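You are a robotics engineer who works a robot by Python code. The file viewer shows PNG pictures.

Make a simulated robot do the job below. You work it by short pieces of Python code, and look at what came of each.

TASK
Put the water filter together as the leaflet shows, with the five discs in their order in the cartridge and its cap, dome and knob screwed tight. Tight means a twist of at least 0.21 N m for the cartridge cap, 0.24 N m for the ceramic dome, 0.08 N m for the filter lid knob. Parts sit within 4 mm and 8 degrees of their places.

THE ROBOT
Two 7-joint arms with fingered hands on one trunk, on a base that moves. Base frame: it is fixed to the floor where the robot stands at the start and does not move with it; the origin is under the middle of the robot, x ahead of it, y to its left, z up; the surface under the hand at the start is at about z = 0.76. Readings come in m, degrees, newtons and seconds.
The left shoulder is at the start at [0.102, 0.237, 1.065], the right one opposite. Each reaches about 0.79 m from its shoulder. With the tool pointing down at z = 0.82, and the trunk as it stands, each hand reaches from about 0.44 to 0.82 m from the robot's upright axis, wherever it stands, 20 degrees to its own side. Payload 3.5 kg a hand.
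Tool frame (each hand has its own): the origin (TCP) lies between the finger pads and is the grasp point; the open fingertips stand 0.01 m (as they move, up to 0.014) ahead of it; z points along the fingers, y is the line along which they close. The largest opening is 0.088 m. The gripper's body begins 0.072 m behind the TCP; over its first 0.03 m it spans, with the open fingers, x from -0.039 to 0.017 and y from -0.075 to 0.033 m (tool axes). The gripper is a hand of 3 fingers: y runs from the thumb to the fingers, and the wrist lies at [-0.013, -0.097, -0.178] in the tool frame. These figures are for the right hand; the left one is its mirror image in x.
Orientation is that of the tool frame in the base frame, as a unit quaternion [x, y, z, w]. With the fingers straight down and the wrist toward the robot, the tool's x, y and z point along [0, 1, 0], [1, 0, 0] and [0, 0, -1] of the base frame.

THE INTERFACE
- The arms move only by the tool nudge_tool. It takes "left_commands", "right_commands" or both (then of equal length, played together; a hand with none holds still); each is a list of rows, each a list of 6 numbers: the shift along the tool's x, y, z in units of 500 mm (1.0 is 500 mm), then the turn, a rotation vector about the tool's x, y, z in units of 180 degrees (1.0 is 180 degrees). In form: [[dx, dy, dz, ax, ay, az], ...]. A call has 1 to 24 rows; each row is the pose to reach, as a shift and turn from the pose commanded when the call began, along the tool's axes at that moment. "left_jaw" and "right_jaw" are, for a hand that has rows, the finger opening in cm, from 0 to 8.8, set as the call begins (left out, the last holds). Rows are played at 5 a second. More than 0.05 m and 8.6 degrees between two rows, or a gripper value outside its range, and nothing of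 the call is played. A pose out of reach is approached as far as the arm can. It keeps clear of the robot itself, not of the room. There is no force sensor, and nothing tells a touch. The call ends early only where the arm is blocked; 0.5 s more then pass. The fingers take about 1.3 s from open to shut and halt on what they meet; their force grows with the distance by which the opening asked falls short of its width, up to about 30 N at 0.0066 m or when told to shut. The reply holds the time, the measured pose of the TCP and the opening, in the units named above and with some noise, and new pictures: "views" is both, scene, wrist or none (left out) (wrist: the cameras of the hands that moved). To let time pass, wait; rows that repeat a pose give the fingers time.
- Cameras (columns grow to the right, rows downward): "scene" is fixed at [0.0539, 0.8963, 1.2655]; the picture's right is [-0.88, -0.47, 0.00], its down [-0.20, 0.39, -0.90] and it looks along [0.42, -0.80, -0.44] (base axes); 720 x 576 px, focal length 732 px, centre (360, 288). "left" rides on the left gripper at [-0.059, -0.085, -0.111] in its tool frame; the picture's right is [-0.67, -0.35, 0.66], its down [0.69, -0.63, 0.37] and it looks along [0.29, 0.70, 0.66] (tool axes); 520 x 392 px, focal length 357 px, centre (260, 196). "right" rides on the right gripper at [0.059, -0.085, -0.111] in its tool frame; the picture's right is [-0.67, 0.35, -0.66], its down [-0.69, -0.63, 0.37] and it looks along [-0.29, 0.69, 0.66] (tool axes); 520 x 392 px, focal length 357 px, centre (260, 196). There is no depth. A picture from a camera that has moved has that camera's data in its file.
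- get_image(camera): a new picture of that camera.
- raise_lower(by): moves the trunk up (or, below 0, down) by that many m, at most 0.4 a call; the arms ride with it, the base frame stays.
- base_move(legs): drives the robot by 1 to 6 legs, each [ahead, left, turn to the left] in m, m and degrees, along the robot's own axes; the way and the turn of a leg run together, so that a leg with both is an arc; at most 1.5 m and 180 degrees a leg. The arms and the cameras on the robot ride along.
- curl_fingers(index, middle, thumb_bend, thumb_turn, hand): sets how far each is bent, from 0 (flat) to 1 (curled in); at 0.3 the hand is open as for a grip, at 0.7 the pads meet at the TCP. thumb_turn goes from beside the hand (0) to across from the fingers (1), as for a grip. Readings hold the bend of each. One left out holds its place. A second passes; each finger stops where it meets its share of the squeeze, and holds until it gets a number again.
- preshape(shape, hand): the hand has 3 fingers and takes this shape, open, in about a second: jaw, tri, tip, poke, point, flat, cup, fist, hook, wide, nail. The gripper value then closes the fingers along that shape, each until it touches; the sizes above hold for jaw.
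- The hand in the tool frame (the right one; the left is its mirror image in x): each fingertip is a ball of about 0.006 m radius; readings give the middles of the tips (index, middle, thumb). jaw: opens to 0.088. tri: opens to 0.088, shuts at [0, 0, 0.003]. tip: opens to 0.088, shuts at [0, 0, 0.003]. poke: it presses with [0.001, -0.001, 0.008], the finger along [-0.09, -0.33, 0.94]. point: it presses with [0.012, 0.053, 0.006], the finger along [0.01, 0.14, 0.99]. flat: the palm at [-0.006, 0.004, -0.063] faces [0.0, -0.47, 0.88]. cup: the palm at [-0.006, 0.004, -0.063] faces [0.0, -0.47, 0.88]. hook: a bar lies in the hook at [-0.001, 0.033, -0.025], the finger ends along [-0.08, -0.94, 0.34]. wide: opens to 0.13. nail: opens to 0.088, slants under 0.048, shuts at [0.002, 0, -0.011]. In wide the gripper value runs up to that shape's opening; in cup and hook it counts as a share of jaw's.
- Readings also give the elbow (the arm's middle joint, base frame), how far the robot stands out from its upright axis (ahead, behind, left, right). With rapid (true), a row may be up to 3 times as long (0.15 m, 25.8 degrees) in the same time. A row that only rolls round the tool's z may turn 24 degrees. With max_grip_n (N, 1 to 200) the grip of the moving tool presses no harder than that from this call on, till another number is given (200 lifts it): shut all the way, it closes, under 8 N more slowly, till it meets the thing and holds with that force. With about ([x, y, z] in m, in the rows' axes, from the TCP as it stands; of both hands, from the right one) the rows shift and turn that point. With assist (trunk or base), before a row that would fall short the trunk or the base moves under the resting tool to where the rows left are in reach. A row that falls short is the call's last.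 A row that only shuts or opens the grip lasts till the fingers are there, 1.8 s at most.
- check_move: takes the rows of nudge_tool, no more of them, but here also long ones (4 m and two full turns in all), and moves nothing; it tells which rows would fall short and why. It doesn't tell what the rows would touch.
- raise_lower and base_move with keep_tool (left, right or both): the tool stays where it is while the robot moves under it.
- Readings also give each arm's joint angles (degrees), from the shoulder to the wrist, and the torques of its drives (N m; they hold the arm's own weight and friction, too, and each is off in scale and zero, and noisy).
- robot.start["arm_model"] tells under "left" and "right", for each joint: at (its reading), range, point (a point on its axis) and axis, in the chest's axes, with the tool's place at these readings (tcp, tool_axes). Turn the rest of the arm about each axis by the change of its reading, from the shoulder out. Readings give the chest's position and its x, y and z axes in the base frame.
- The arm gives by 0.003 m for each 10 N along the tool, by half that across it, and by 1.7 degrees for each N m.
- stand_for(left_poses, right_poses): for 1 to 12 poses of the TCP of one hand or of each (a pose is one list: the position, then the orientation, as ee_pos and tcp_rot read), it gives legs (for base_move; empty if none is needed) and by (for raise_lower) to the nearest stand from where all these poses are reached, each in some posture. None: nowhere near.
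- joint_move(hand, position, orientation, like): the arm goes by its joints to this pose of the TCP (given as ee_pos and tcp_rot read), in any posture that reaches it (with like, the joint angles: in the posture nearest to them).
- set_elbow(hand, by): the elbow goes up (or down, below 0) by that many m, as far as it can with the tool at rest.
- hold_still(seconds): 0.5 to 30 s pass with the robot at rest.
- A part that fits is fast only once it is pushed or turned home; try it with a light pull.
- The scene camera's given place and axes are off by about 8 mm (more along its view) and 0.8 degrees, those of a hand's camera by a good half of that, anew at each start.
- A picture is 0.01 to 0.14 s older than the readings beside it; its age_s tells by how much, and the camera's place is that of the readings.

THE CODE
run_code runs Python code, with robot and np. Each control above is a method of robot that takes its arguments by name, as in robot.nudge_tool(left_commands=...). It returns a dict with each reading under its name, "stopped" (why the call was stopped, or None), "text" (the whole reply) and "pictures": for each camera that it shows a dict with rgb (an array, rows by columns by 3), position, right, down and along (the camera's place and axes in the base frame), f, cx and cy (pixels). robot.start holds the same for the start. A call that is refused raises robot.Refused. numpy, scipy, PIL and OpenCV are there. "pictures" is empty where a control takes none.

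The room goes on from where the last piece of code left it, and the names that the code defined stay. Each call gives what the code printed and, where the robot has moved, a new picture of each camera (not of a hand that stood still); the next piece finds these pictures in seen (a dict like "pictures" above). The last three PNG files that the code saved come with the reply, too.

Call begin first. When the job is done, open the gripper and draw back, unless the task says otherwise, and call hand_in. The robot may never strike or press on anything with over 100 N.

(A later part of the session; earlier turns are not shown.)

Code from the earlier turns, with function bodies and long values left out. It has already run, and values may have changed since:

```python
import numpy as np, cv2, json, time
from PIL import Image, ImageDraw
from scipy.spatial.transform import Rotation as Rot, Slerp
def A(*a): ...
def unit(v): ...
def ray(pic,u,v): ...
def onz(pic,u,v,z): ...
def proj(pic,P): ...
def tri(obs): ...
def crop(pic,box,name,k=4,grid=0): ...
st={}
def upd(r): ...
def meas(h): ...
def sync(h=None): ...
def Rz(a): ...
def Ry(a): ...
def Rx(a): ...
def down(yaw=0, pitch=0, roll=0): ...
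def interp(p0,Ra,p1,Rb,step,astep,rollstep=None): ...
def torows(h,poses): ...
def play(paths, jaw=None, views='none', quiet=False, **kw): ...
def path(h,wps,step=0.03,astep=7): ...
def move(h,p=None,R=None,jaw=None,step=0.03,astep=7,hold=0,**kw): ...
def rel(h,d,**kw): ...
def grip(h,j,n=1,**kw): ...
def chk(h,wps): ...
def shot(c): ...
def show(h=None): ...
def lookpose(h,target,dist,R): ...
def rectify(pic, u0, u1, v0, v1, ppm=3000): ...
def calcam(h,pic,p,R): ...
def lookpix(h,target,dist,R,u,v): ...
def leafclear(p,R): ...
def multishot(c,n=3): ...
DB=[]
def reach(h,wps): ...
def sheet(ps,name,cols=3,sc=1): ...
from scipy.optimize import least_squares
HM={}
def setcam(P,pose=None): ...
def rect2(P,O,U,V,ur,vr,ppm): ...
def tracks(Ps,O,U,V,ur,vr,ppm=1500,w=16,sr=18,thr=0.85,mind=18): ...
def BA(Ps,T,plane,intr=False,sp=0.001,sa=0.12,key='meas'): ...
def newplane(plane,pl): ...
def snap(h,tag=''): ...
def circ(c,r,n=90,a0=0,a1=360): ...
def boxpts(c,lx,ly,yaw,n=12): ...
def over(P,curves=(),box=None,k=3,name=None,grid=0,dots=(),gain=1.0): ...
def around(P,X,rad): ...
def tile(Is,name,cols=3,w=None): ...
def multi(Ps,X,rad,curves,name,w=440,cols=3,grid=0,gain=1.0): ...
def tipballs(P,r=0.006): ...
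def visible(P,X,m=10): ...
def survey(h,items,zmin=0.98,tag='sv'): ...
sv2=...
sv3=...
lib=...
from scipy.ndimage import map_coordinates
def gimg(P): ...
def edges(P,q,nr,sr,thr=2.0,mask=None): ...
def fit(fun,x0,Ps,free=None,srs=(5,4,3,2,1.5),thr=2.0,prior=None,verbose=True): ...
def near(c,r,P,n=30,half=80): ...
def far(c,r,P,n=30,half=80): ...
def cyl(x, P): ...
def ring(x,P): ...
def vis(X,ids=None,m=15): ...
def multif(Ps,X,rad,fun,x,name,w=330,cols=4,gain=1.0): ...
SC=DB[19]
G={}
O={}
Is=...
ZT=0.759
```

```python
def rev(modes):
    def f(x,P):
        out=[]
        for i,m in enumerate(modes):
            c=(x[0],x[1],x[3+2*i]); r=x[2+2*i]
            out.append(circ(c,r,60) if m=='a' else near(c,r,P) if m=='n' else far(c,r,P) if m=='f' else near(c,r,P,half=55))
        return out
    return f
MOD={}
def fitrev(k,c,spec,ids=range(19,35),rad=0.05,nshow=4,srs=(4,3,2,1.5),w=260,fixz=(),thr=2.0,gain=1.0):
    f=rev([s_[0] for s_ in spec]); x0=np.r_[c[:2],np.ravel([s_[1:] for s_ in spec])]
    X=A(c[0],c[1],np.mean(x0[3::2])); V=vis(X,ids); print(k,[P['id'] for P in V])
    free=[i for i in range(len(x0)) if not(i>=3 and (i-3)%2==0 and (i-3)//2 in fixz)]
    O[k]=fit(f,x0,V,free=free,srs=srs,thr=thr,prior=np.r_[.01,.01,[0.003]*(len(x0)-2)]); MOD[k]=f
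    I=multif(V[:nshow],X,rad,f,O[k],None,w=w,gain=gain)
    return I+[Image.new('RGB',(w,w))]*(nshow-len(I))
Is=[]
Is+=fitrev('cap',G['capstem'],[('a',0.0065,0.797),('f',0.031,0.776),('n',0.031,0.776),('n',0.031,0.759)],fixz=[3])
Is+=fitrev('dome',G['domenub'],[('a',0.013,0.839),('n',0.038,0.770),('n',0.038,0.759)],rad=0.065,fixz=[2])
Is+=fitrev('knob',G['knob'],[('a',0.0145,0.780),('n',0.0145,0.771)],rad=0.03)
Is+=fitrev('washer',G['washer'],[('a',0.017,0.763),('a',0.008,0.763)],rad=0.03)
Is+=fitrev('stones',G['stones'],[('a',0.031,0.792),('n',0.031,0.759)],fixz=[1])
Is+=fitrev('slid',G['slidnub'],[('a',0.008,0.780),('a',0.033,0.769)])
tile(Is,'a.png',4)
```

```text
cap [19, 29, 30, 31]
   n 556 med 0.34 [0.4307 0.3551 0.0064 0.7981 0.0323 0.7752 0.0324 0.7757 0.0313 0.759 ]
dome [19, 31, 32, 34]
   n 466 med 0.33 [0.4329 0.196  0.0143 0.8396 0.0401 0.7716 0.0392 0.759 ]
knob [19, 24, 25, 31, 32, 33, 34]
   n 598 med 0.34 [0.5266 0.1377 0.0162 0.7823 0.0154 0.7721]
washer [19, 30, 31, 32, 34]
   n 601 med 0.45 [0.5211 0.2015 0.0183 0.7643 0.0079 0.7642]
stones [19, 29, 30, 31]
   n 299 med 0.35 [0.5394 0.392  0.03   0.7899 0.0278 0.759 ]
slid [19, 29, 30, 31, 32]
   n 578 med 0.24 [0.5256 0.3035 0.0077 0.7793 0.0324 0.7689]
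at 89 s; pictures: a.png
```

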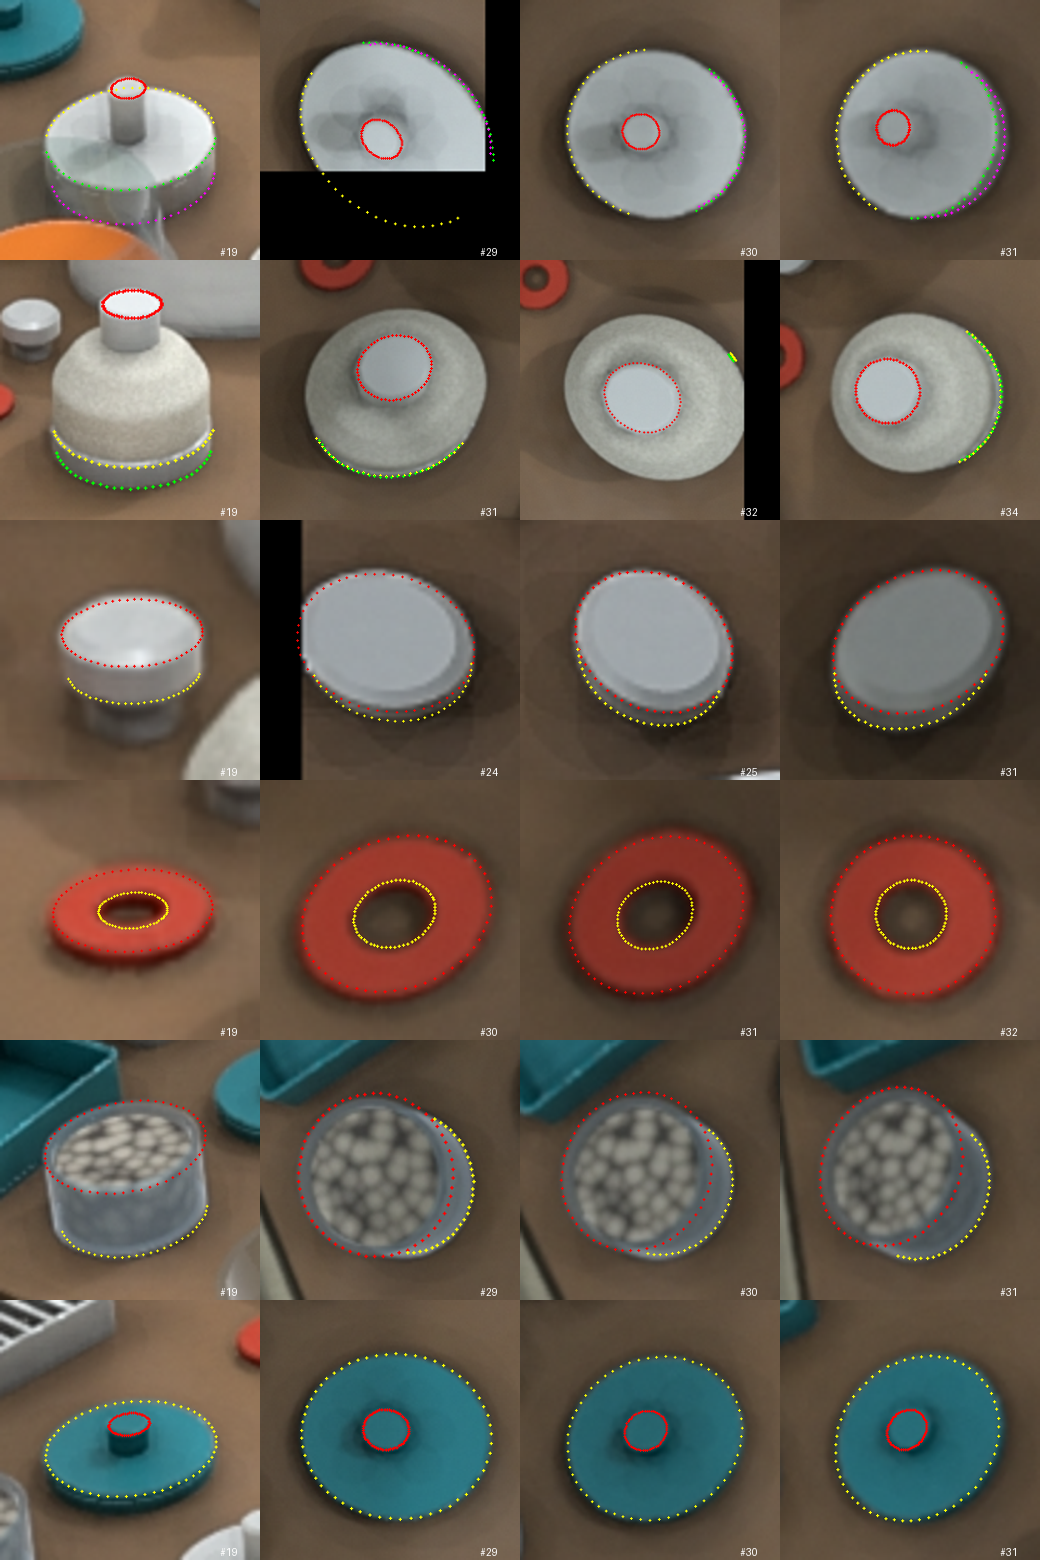

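```python
for k,obs in {'base':[(19,388,240),(24,118,220),(25,152,192),(33,405,174)],'ltank_floor':[(19,499,267),(23,106,286),(26,106,208),(27,124,222)],
 'utank_floor':[(19,326,213),(21,164,174),(22,203,114),(26,346,62),(28,139,52)],'collar':[(20,180,172),(24,258,147),(33,320,70),(19,311,253)],
 'cart':[(20,176,296),(23,72,100),(28,75,209),(26,186,48),(24,262,241)],
 'utop':[(19,325,162),(21,205,133),(22,242,66)],'ltop':[(19,505,191),(26,102,213),(27,146,204)]}.items():
    G[k],r=tri([(DB[i],u,v) for i,u,v in obs]); print(k,G[k],np.abs(r).max())
Is=[]
Is+=fitrev('base',G['base'],[('a',0.083,G['base'][2]),('a',0.077,G['base'][2])],ids=[19,24,25,33],rad=0.11,w=390,srs=(6,4,3,2,1.5))
Is+=fitrev('ltank',G['ltank_floor'],[('a',0.074,G['ltop'][2]),('a',0.074,0.761),('a',0.033,0.766)],ids=[19,23,26,27],rad=0.12,w=390,srs=(8,6,4,3,2,1.5))
Is+=fitrev('utank',G['utank_floor'],[('a',0.071,G['utop'][2]),('a',0.071,0.761),('a',0.008,0.762)],ids=[19,21,22,26],rad=0.11,w=390,srs=(8,6,4,3,2,1.5))
tile(Is,'a.png',4)
```

```text
base [ 0.471  -0.      0.8704] 10.4
ltank_floor [ 0.3697 -0.2067  0.768 ] 0.7
utank_floor [ 0.7529 -0.3004  0.7719] 1.3
collar [ 0.6759 -0.1117  0.7709] 1.2
cart [ 0.5385 -0.1469  0.8432] 2.9
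utop [ 0.7487 -0.2904  0.88  ] 4.3
ltop [ 0.37   -0.2001  0.9001] 8.2
base [19, 24, 25, 33]
   n 329 med 0.56 [ 0.4726 -0.0001  0.0815  0.8716  0.0792  0.8705]
ltank [19, 23, 26, 27]
   n 661 med 0.27 [ 0.3701 -0.2082  0.0797  0.8991  0.0773  0.7598  0.0342  0.7635]
utank [19, 21, 22, 26]
   n 654 med 0.45 [ 0.7537 -0.3012  0.0775  0.8769  0.0739  0.7586  0.0077  0.7688]
at 89 s; pictures: a.png
```

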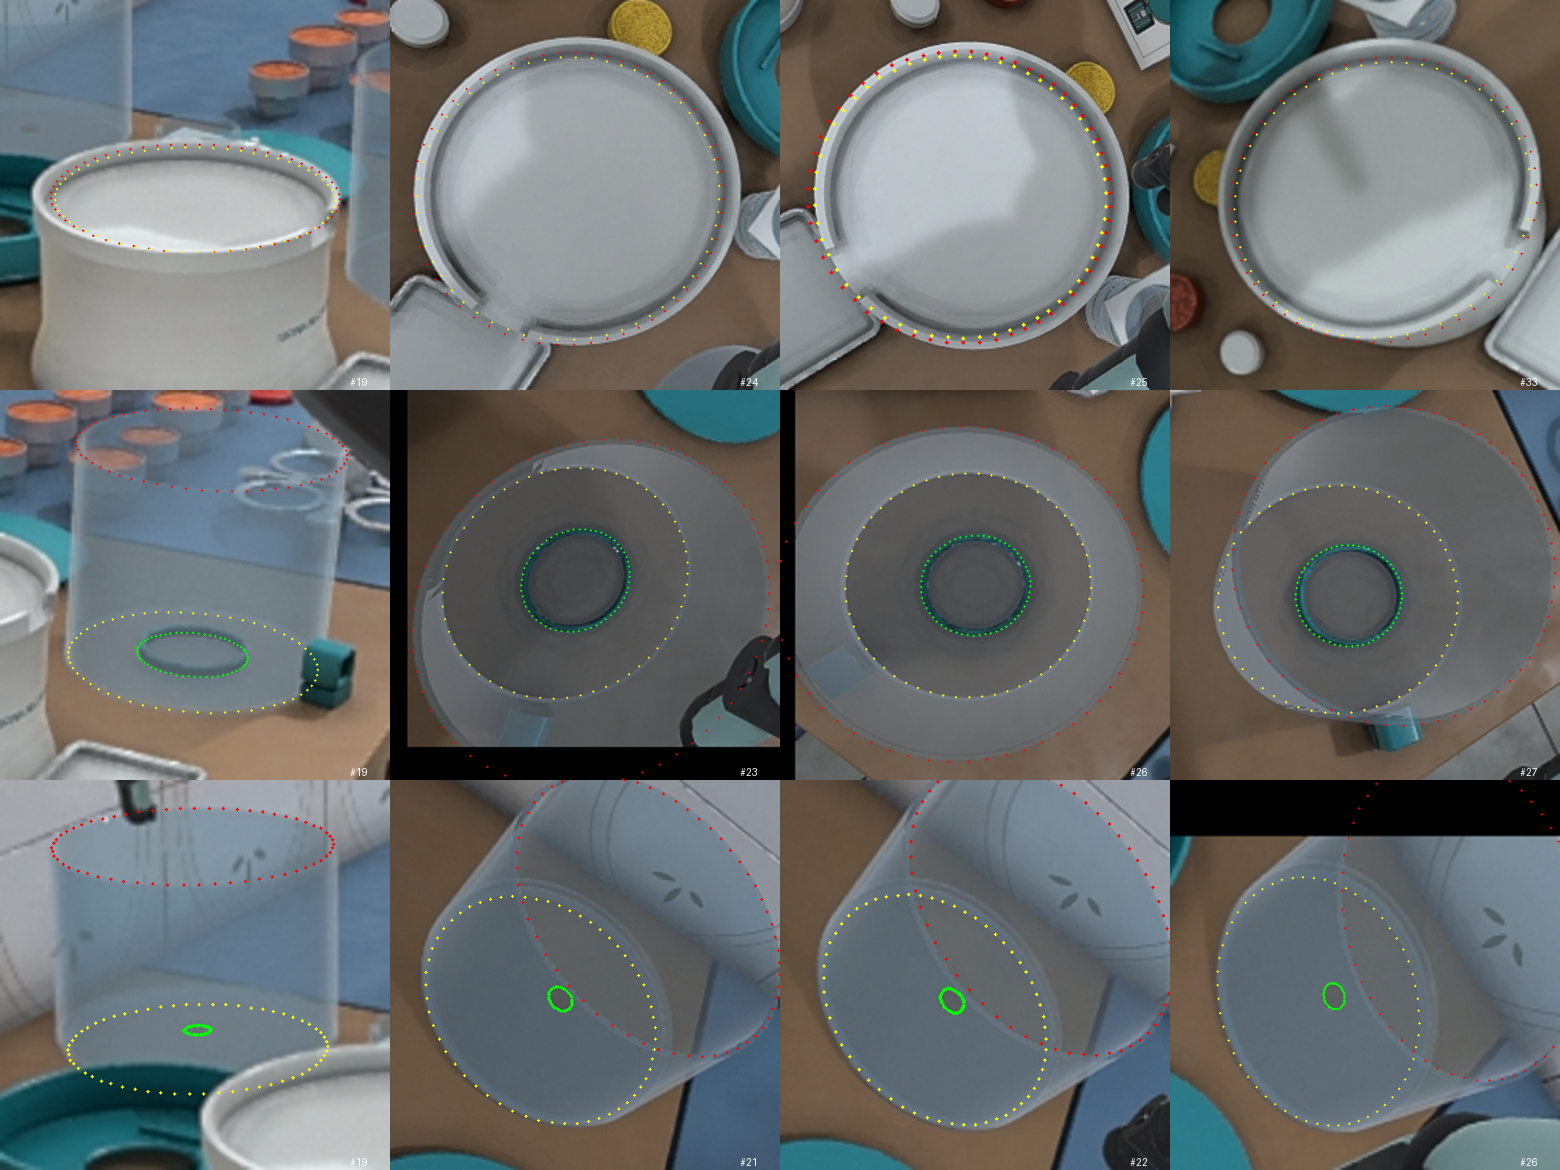

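```python
Is=[]
Is+=fitrev('base',(0.477,-0.002),[('a',0.088,0.870),('a',0.082,0.870)],ids=[19,24,25,33],rad=0.11,w=390,srs=(4,3,3,2,1.5))
Is+=fitrev('collar',G['collar'],[('a',0.080,0.797),('a',0.076,0.797),('a',0.029,0.771),('n',0.08,0.767)],ids=[19,20,24,33],rad=0.10,w=390,srs=(6,4,3,2,1.5))
Is+=fitrev('lid',G['lidstem'],[('a',0.080,0.769),('a',0.005,0.785)],ids=[21,22,23,27,28],rad=0.10,w=390,srs=(6,4,3,2,1.5))
Is+=fitrev('cart',G['cart'],[('a',0.028,0.852),('a',0.025,0.852),('n',0.028,0.759)],ids=[20,23,26,28],rad=0.075,w=390,srs=(6,4,3,2,1.5),fixz=[2])
tile(Is,'a.png',4)
```

```text
base [19, 24, 25, 33]
   n 422 med 0.21 [ 0.4801 -0.0034  0.0872  0.871   0.0835  0.8691]
collar [19, 20, 24, 33]
   n 740 med 0.26 [ 0.6777 -0.1123  0.0791  0.793   0.0766  0.7959  0.0285  0.7698  0.0799  0.7664]
lid [21, 22, 23, 27, 28]
   n 502 med 0.47 [ 0.5619 -0.297   0.0831  0.7688  0.0048  0.787 ]
cart [20, 23, 26, 28]
   n 484 med 0.48 [ 0.5396 -0.1463  0.0295  0.8475  0.0258  0.8563  0.0268  0.759 ]
at 89 s; pictures: a.png
```

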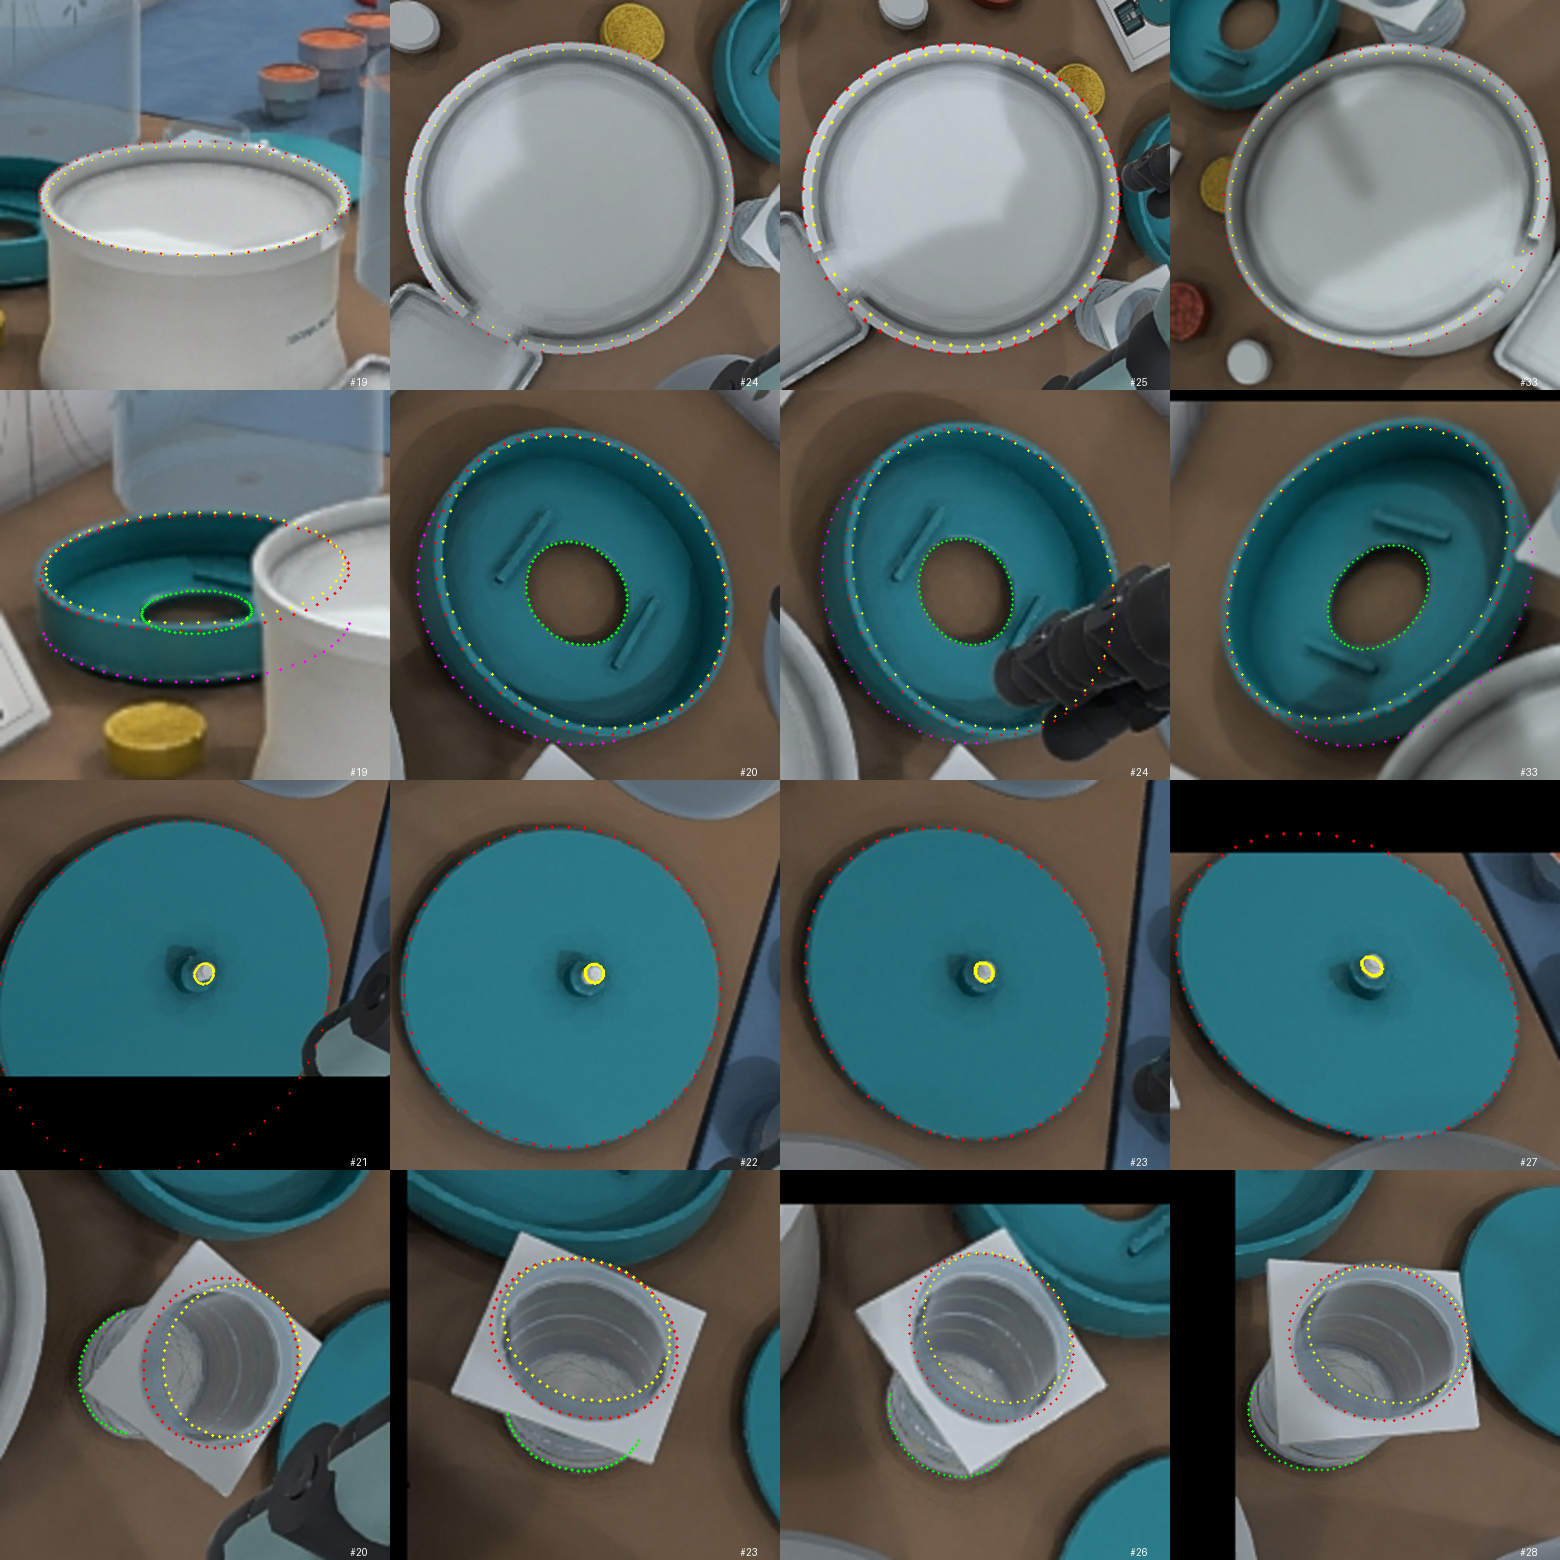

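```python
lib=r'''
def ortho(P,c,z,rad,w=480,grid=0.01,curves=(),gain=1.0):
    # picture with +x up, +y to the left
    ppm=w/(2*rad); im,mk,X=rect2(P,A(c[0],c[1],z),A(0,-1,0),A(1,0,0),(-rad,rad),(-rad,rad),ppm)
    I=Image.fromarray(np.clip(im*gain,0,255).astype(np.uint8)); d=ImageDraw.Draw(I)
    px=lambda x,y:((c[1]+rad-y)*ppm,(c[0]+rad-x)*ppm)
    if grid:
        xs=np.arange(np.ceil((c[0]-rad)/grid),(c[0]+rad)/grid)*grid; ys=np.arange(np.ceil((c[1]-rad)/grid),(c[1]+rad)/grid)*grid
        for i,x in enumerate(xs):
            if i%2==0: d.text((1,px(x,0)[1]-5),'%.0f'%(x*1000),fill=(255,255,0))
            for y in ys: u,v=px(x,y); d.ellipse([u-.8,v-.8,u+.8,v+.8],fill=(255,255,0))
        for i,y in enumerate(ys):
            if i%2==0: d.text((px(0,y)[0]-9,1),'%.0f'%(y*1000),fill=(255,255,0))
    for cv_ in curves:
        for q in np.atleast_2d(cv_): u,v=px(q[0],q[1]); d.ellipse([u-1,v-1,u+1,v+1],fill=(255,0,0))
    d.text((w-40,w-14),'#%d'%P['id'],fill=(255,255,255))
    return I
def sides(c,lx,ly,yaw,n=14,m=0.006):
    out=[]
    for a,b in[((lx/2,-ly/2+m),(lx/2,ly/2-m)),((lx/2-m,ly/2),(-lx/2+m,ly/2)),((-lx/2,ly/2-m),(-lx/2,-ly/2+m)),((-lx/2+m,-ly/2),(lx/2-m,-ly/2))]:
        q=np.linspace(a,b,n); out.append(A(c)+Rz(yaw).apply(np.c_[q,0*q[:,0]]))
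    return out
def rect(x,P): return sides(x[:3],x[3],x[4],x[5])
'''
open('lib5.py','w').write(lib); exec(lib)
Is=[ortho(DB[29],(0.62,0.26),0.781,0.07),ortho(DB[29],(0.62,0.38),0.783,0.07),ortho(DB[24],(0.36,0.0),0.768,0.07),
    ortho(DB[8],(0.62,0.26),0.781,0.07),ortho(DB[31],(0.62,0.38),0.783,0.07),ortho(DB[19],(0.36,0.0),0.768,0.07),
    ortho(DB[20],(0.54,-0.146),0.840,0.06),ortho(DB[28],(0.54,-0.146),0.840,0.06),ortho(DB[20],(0.678,-0.112),0.775,0.06)]
tile(Is,'a.png')
```

```text
at 89 s; pictures: a.png
```

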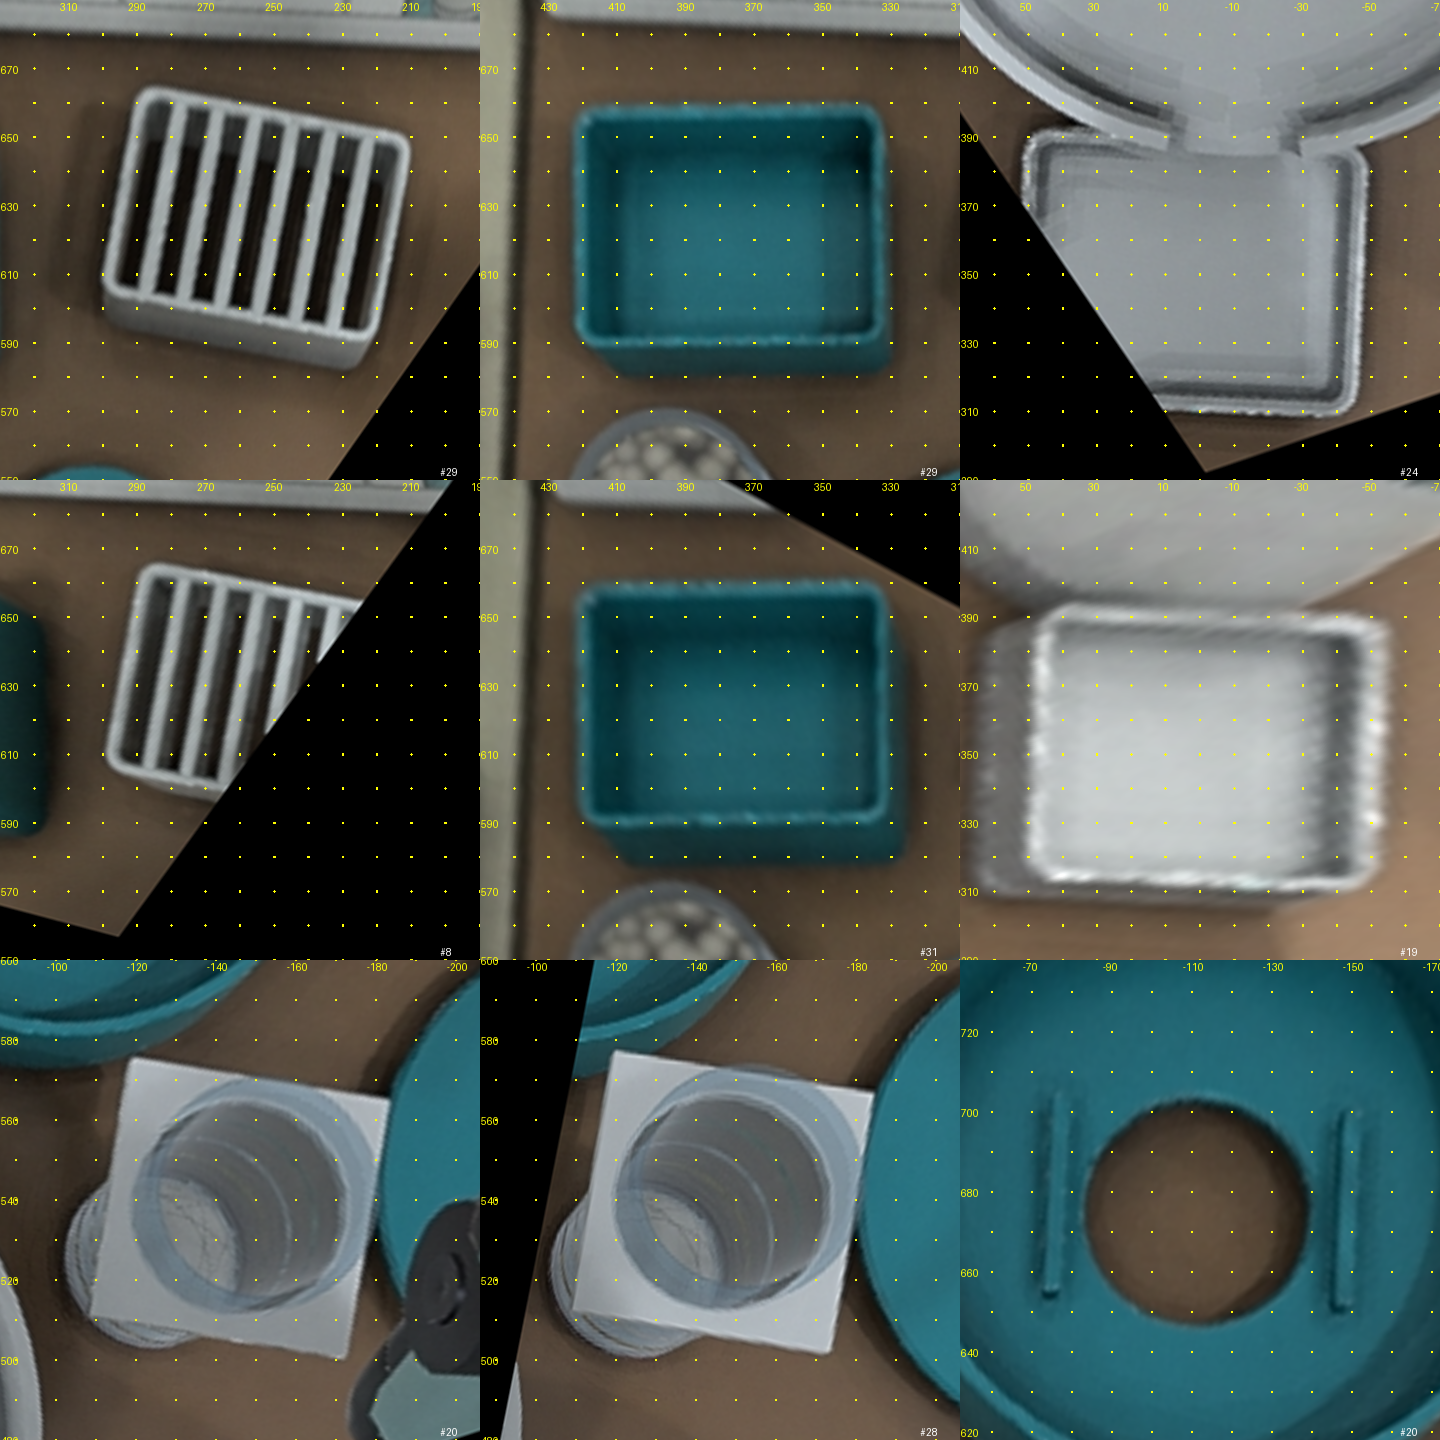

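```python
def boxf(x,P):
    top=sides(x[:3],x[3],x[4],x[5]); bot=sides((x[0],x[1],ZT),x[3],x[4],x[5]); 
    ns=Rz(x[5]).apply([[1,0,0],[0,1,0],[-1,0,0],[0,-1,0]])
    return top+[b for b,n in zip(bot,ns) if (P['position']-b.mean(0))@n>0.05]
Is=[]
for k,x0,ids,f in[('grate',(0.628,0.255,0.781,0.062,0.082,-10),[19,29,30,32,10],boxf),('drip',(0.624,0.377,0.783,0.07,0.09,0),[19,29,30,31,10],boxf),('holder',(0.351,0.002,0.768,0.08,0.1,-2.3),[19,24,25,34],boxf),('flange',(0.539,-0.146,0.84,0.066,0.066,-9.5),[20,23,26,28],rect)]:
    V=[DB[i] for i in ids]; print(k); O[k]=fit(f,x0,V,srs=(3,2,2,1.5)); Is+=multif(V[:4],O[k][:3],0.07,f,O[k],None,w=300)
tile(Is,'a.png',4)
tile([ortho(DB[34],(0.335,0.135),0.775,0.045),ortho(DB[33],(0.335,0.135),0.775,0.045),crop(SC,(410,345,470,405),None,8),
      ortho(DB[27],(0.29,-0.21),0.788,0.045),ortho(DB[26],(0.29,-0.21),0.788,0.045),ortho(DB[25],(0.40,0),0.870,0.045)],'b.png')
```

```text
grate
   n 357 med 0.23 [  0.6288   0.2549   0.7794   0.0627   0.0828 -10.7174]
drip
   n 379 med 0.31 [0.6233 0.3772 0.7823 0.0661 0.0911 0.7006]
holder
   n 179 med 0.33 [ 0.351   0.0019  0.7695  0.08    0.0991 -2.2707]
flange
   n 204 med 0.24 [ 0.5386 -0.1466  0.8383  0.0662  0.0663 -9.1745]
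at 89 s; pictures: a.png, b.png
```

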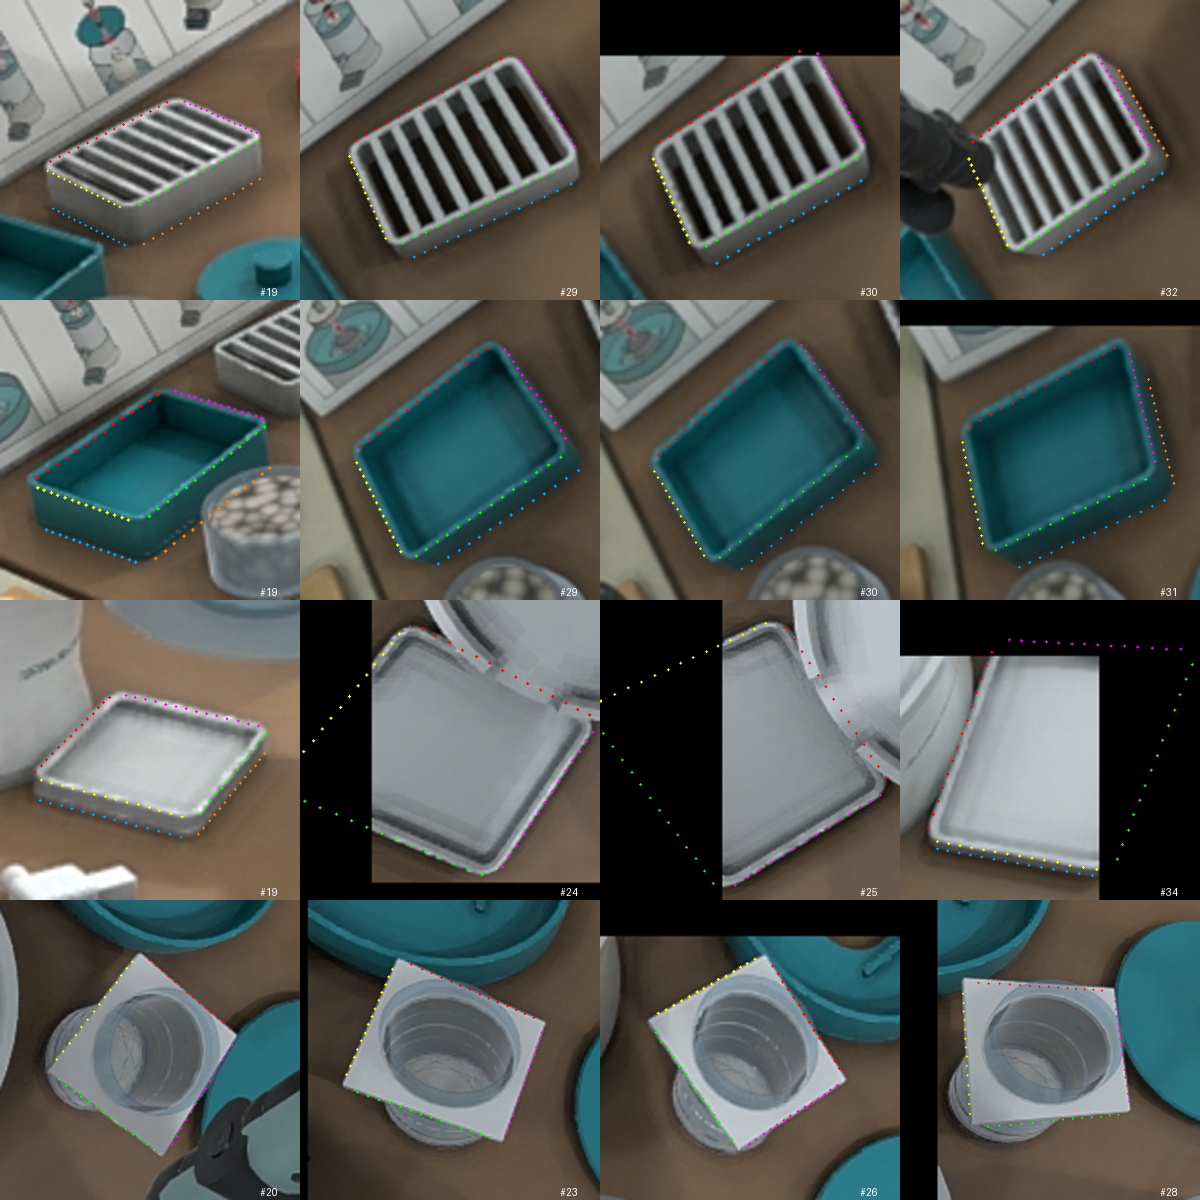

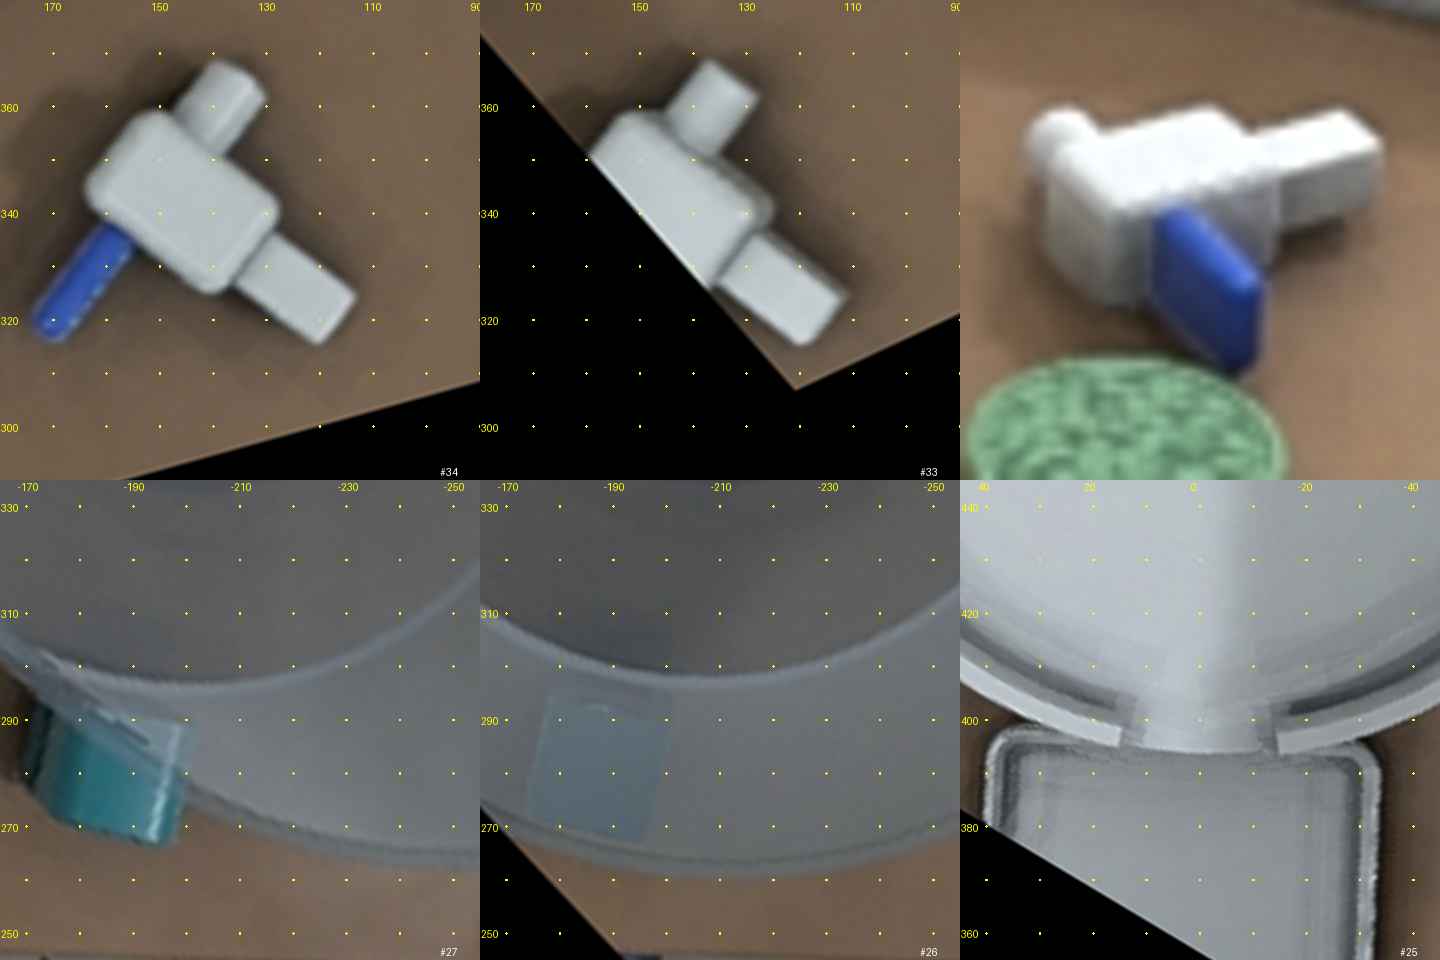

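```python
lib=r'''
AM=robot.start['arm_model']
def _rot(a,t):
    K=np.array([[0,-a[2],a[1]],[a[2],0,-a[0]],[-a[1],a[0],0]]); return np.eye(3)+np.sin(t)*K+(1-np.cos(t))*K@K
KM={h:dict(at=A(AM[h]['at']),rg=A(AM[h]['range']),pt=A(AM[h]['point']),ax=np.array([unit(a) for a in AM[h]['axis']]),tcp=A(AM[h]['tcp']),R=Rot.from_matrix(A(AM[h]['tool_axes']).T).as_matrix()) for h in['left','right']}
def chest(): return A(st['chest position']),Rot.from_matrix(A(st['chest axes']).T).as_matrix()
def fk(h,q,ch=None):
    K=KM[h]; t,M=ch if ch is not None else chest(); t=t.copy(); pts=[];axs=[]
    for i in range(7):
        pts.append(t+M@K['pt'][i]); axs.append(M@K['ax'][i])
        Ri=_rot(K['ax'][i],np.radians(q[i]-K['at'][i])); t=t+M@(K['pt'][i]-Ri@K['pt'][i]); M=M@Ri
    return t+M@K['tcp'],M@K['R'],np.array(pts),np.array(axs)
def ik(h,p,R,q0,ch=None,it=60,mar=3,elb=None):
    q=np.array(q0,float); rg=KM[h]['rg']; Rm=R.as_matrix(); ch=ch if ch is not None else chest()
    for i in range(it):
        P,M,pts,axs=fk(h,q,ch); e_=np.r_[p-P,0.25*Rot.from_matrix(Rm@M.T).as_rotvec()]
        if np.linalg.norm(e_)<3e-4: return q,True
        J=np.vstack([np.cross(axs,P-pts).T,0.25*axs.T])
        for _ in range(2):
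            dq=np.degrees(J.T@np.linalg.solve(J@J.T+1e-4*np.eye(6),e_))
            bad=((q<=rg[:,0]+mar+1e-6)&(dq<0))|((q>=rg[:,1]-mar-1e-6)&(dq>0))
            if not bad.any(): break
            J[:,bad]=0
        dq*=min(1,20/(abs(dq).max()+1e-9)); q=np.clip(q+dq,rg[:,0]+mar,rg[:,1]-mar)
    return q,False
def margin(h,q): rg=KM[h]['rg']; return np.minimum(q-rg[:,0],rg[:,1]-q)
def sols(h,p,R,n=30,ch=None,seed=0):
    rng=np.random.default_rng(seed); rg=KM[h]['rg']; out=[]
    for i in range(n):
        q0=rng.uniform(rg[:,0],rg[:,1]); q0[:4]=A(90,70,-55,100)+rng.normal(0,20,4)
        q,ok=ik(h,A(p),R,np.clip(q0,rg[:,0]+5,rg[:,1]-5),ch)
        if ok: out.append((margin(h,q).min(),q,fk(h,q,ch)[2][3]))
    return sorted(out,key=lambda a:-a[0])
def yawrange(h,p,q0,yaw0,ch=None,pitch=0):
    res=[]
    for sg in(-1,1):
        q=q0; y=yaw0
        while abs(y-yaw0)<360:
            q2,ok=ik(h,A(p),down(y+sg*5,pitch),q,ch)
            if not ok or abs(q2-q).max()>25: break
            q=q2; y+=sg*5
        res.append((y,q.round()))
    return res
'''
open('lib6.py','w').write(lib); exec(lib)
for h in['left','right']:
    P,M,pts,axs=fk(h,st[h+'_joint angles']); print(P,st[h+'_ee_pos'],pts[3],st[h+'_elbow'])
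    print('wrist pts in tool',(pts[4:]-P)@M, 'axes',axs[4:]@M)
import time; t0=time.time()
for h,p in[('left',(0.351,0.002,0.78)),('left',(0.62,0.377,0.78)),('left',(0.32,0.217,0.77)),('left',(0.48,0.0,1.03)),('right',(0.48,0.0,1.03)),('left',(0.48,0.075,1.0)),('left',(0.37,-0.13,0.89)),('right',(0.37,-0.285,0.89))]:
    q,ok=ik(h,A(p),down(0),st[h+'_joint angles']); print(h,p,ok,q.round(),yawrange(h,p,q,0) if ok else '')
print(time.time()-t0)
```

```text
[0.4033 0.2112 1.0347] [0.4063, 0.2117, 1.0326] [0.2862 0.4694 1.1303] [0.2891, 0.4731, 1.1321]
wrist pts in tool [[ 0.1312 -0.1954 -0.0593]
 [ 0.0126 -0.0969 -0.1778]
 [ 0.0126 -0.0638 -0.134 ]] axes [[ 0.6097 -0.5065  0.6096]
 [-0.1161 -0.9863  0.1169]
 [-0.0001 -0.6018 -0.7986]]
[ 0.4473 -0.3001  1.0999] [0.4516, -0.2997, 1.0988] [ 0.1711 -0.5052  1.1939] [0.1708, -0.5055, 1.1954]
wrist pts in tool [[-0.1836 -0.1778 -0.1327]
 [-0.0126 -0.0969 -0.1778]
 [-0.0126 -0.0638 -0.1339]] axes [[ 0.8792  0.4161 -0.2322]
 [ 0.7573 -0.0342  0.6521]
 [ 0.      0.6018  0.7987]]
left (0.351, 0.002, 0.78) False [  67.   25.  -74.  133.   90. -158.  169.] 
left (0.62, 0.377, 0.78) True [ 43.  58. -19.  88.  70. -76.  44.] [(-90, array([  76.,   44.,  -20.,   18.,  123., -120.,  -66.])), (135, array([  85.,   15.,   54.,   22.,  -15., -137.,  169.]))]
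left (0.32, 0.217, 0.77) False [   2.    1.   -4.  141.   42. -125.   47.] 
left (0.48, 0.0, 1.03) True [ 115.   43.  -65.  112.  115. -123.  134.] [(-130, array([  94.,   28.,  -33.,   77.,  159., -136.,   -3.])), (65, array([ 157.,   22., -120.,   87.,  159., -108.,  169.]))]
right (0.48, 0.0, 1.03) True [ 130.   47.  -84.  112. -129.  101. -116.] [(-315, array([  87.,   32.,  -30.,  111., -161.,  128.,  169.])), (55, array([ 120.,   58.,  -78.,  111., -101.,   66., -169.]))]
left (0.48, 0.075, 1.0) True [ 103.   55.  -60.  124.  111. -122.  130.] [(-125, array([  85.,   41.,  -33.,   88.,  159., -131.,   -6.])), (75, array([ 159.,   27., -132.,   98.,  158.,  -97.,  169.]))]
left (0.37, -0.13, 0.89) True [ 117.   12.  -82.  110.  106. -121.  163.] [(-180, array([  98.,    5.,  -60.,   68.,  160., -131.,  -44.])), (50, array([ 161.,   -6., -116.,   86.,  156.,  -85.,  169.]))]
right (0.37, -0.285, 0.89) False [ -63.  110.   72.  141. -134.   66. -128.] 
1.0615899562835693
at 89 s; pictures: none, as the robot has not moved
```

```python
move('left',A(0.50,0.33,0.99),down(0),quiet=True)
move('left',A(0.52,0.33,0.90),down(35),quiet=True,hold=2); show('left')
def handview(rad=0.13,off=(0,-0.03,-0.08),w=520):
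    P=snap('scene','hand'); p,R=meas('left'); tips=[p+R.apply(t) for t in st['left_fingertips']]
    g=[p+R.apply((0,y,z)) for y in np.arange(-0.12,0.081,0.02) for z in np.arange(-0.18,0.021,0.02)]
    return over(P,[np.array(tips),np.array(g),p],around(P,p+R.apply(off),rad),3).resize((w,w),Image.LANCZOS)
Is=[]
for j in(8.8,4.7,0.0):
    grip('left',j,2,quiet=True); Is.append(handview()); print(j,st['left_grip_width'],st['left_fingertips'],st['left_bend'])
for sh,j in(('wide',13),('wide',9),('nail',3.6)):
    upd(robot.preshape(shape=sh,hand='left')); grip('left',j,2,quiet=True); Is.append(handview()); print(sh,j,st['left_grip_width'],st['left_fingertips'],st['left_bend']); show('left')
upd(robot.preshape(shape='jaw',hand='left'))
tile(Is,'a.png',3)
```

```text
left p [0.5194 0.3303 0.8994] err mm [-0.6  0.3 -0.6] aerr [ 0.25 -0.26 -0.28] w 0.0878 q [61.0, 81.4, -39.8, 123.0, 91.3, -114.7, 125.7] elb [0.2441, 0.5022, 1.0551]
8.8 0.0878 [[-0.0051, 0.0491, 0.0024], [0.0085, 0.0498, 0.0033], [-0.001, -0.0501, 0.0007]] [0.3, 0.3, 0.3, 0.97]
4.7 0.0469 [[-0.0043, 0.0288, 0.0048], [0.0085, 0.0288, 0.0033], [-0.0009, -0.0301, 0.003]] [0.49, 0.49, 0.49, 1.0]
0.0 0.0001 [[-0.0045, -0.0002, 0.0028], [0.01, -0.0001, 0.0016], [0.0009, -0.0007, 0.0009]] [0.71, 0.72, 0.72, 1.0]
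wide 13 0.1295 [[-0.0046, 0.0707, -0.0133], [0.0088, 0.0707, -0.0103], [-0.0001, -0.0712, -0.0128]] [0.13, 0.15, 0.0, 1.0]
left p [0.5195 0.3303 0.8993] err mm [-0.5  0.3 -0.7] aerr [ 0.15 -0.21 -0.28] w 0.1295 q [61.0, 81.4, -39.8, 123.0, 91.4, -114.7, 125.6] elb [0.2441, 0.5022, 1.0551]
wide 9 0.0886 [[-0.0054, 0.0493, 0.0015], [0.0085, 0.0504, 0.0035], [-0.0001, -0.051, 0.0016]] [0.3, 0.29, 0.34, 0.97]
left p [0.5195 0.3303 0.8993] err mm [-0.5  0.3 -0.7] aerr [ 0.15 -0.21 -0.28] w 0.0886 q [61.0, 81.4, -39.8, 123.0, 91.4, -114.7, 125.6] elb [0.2441, 0.5022, 1.0551]
nail 3.6 0.0369 [[-0.001, 0.0241, -0.0106], [0.0067, -0.0033, -0.0394], [-0.0008, -0.0243, -0.0115]] [0.63, 0.93, 0.41, 1.0]
left p [0.5195 0.3303 0.8993] err mm [-0.5  0.3 -0.7] aerr [ 0.15 -0.21 -0.28] w 0.0369 q [61.0, 81.4, -39.8, 123.0, 91.4, -114.7, 125.6] elb [0.2441, 0.5022, 1.0551]
at 105 s; pictures: scene, left, a.png
```

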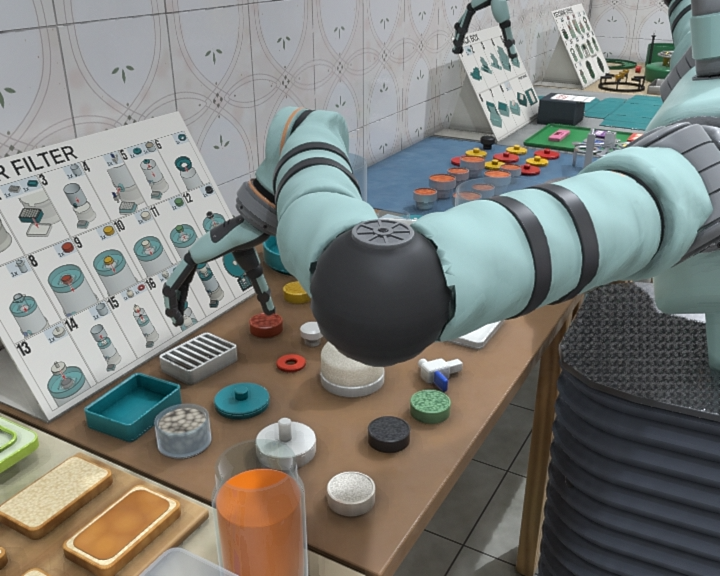

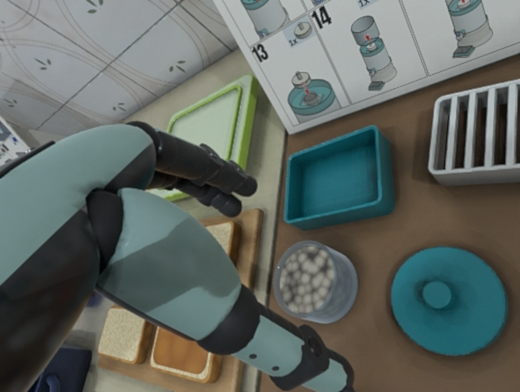

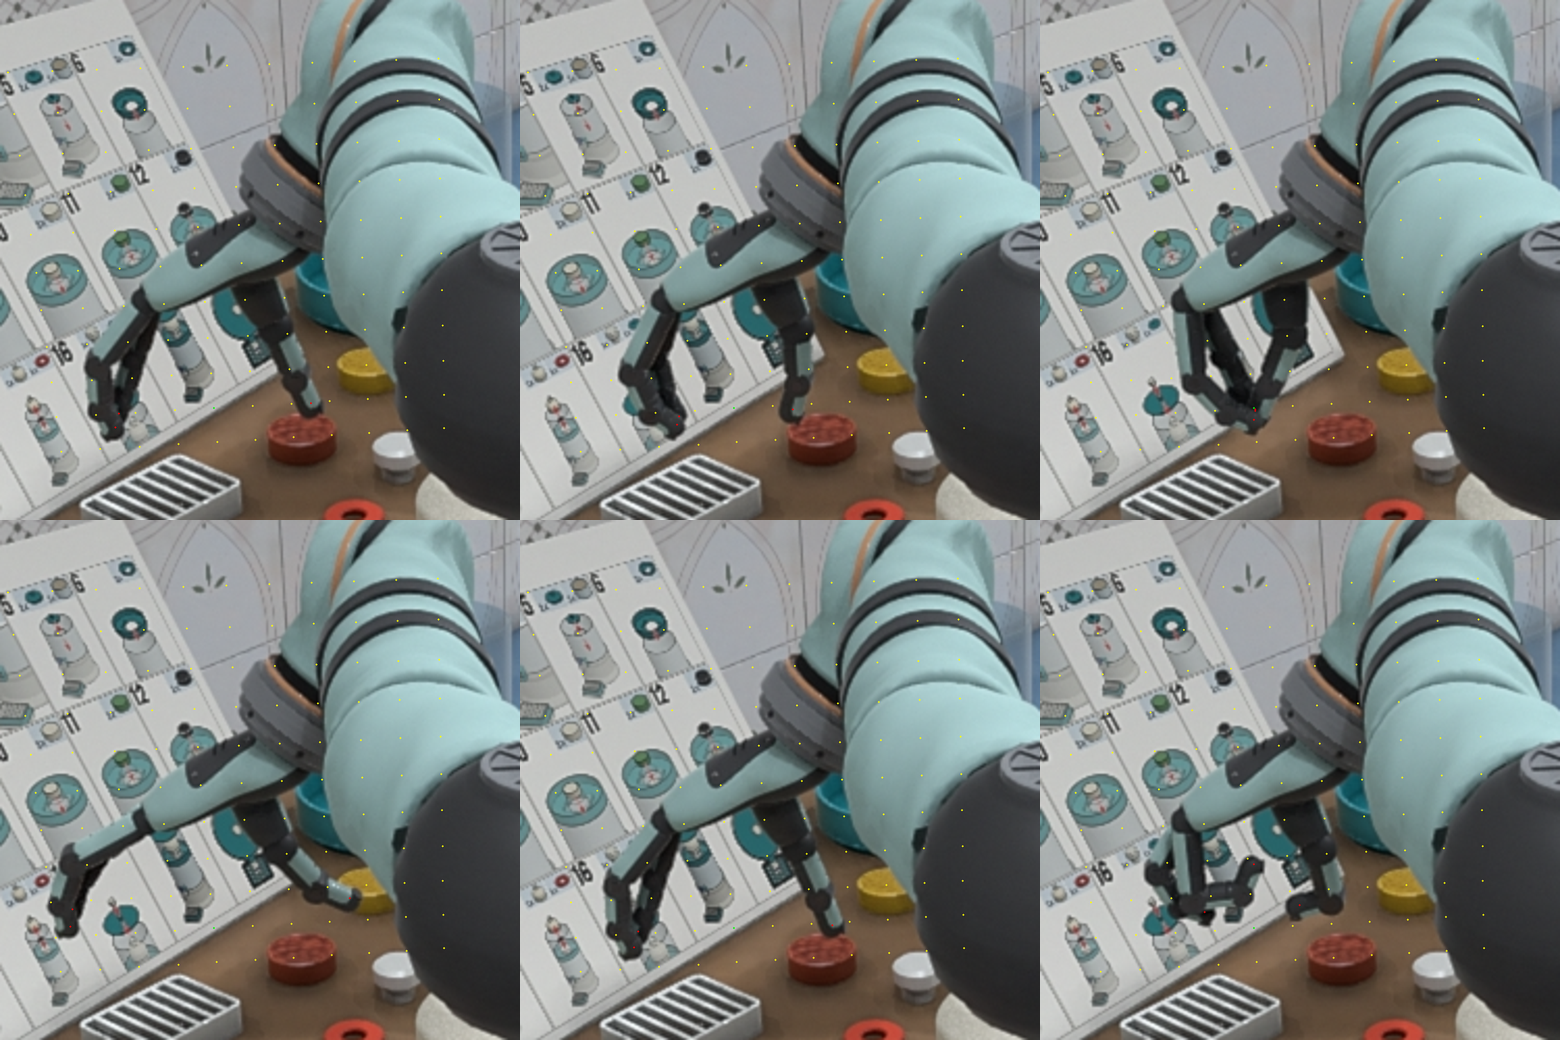

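```python
move('left',A(0.46,0.40,1.05),down(50,-15),quiet=True,hold=2); show('left'); Pa=snap('left')
move('left',A(0.40,0.48,1.08),down(30,-25),quiet=True,hold=2); show('left'); Pb=snap('left')
tile([over(Pa,k=2,grid=40),over(Pb,k=2,grid=40)],'a.png',2,w=780)
```

```text
left p [0.4608 0.4003 1.0494] err mm [ 0.8  0.3 -0.6] aerr [ 0.06 -0.01 -0.24] w 0.0789 q [80.6, 99.8, -39.4, 109.9, 138.3, -133.2, 130.1] elb [0.1881, 0.5174, 1.1507]
left p [0.4003 0.4807 1.0785] err mm [ 0.3  0.7 -1.5] aerr [-0.06  0.27 -0.03] w 0.0789 q [72.2, 116.3, -38.2, 97.6, 149.2, -121.8, 81.8] elb [0.1118, 0.5127, 1.1881]
at 111 s; pictures: scene, left, a.png
```

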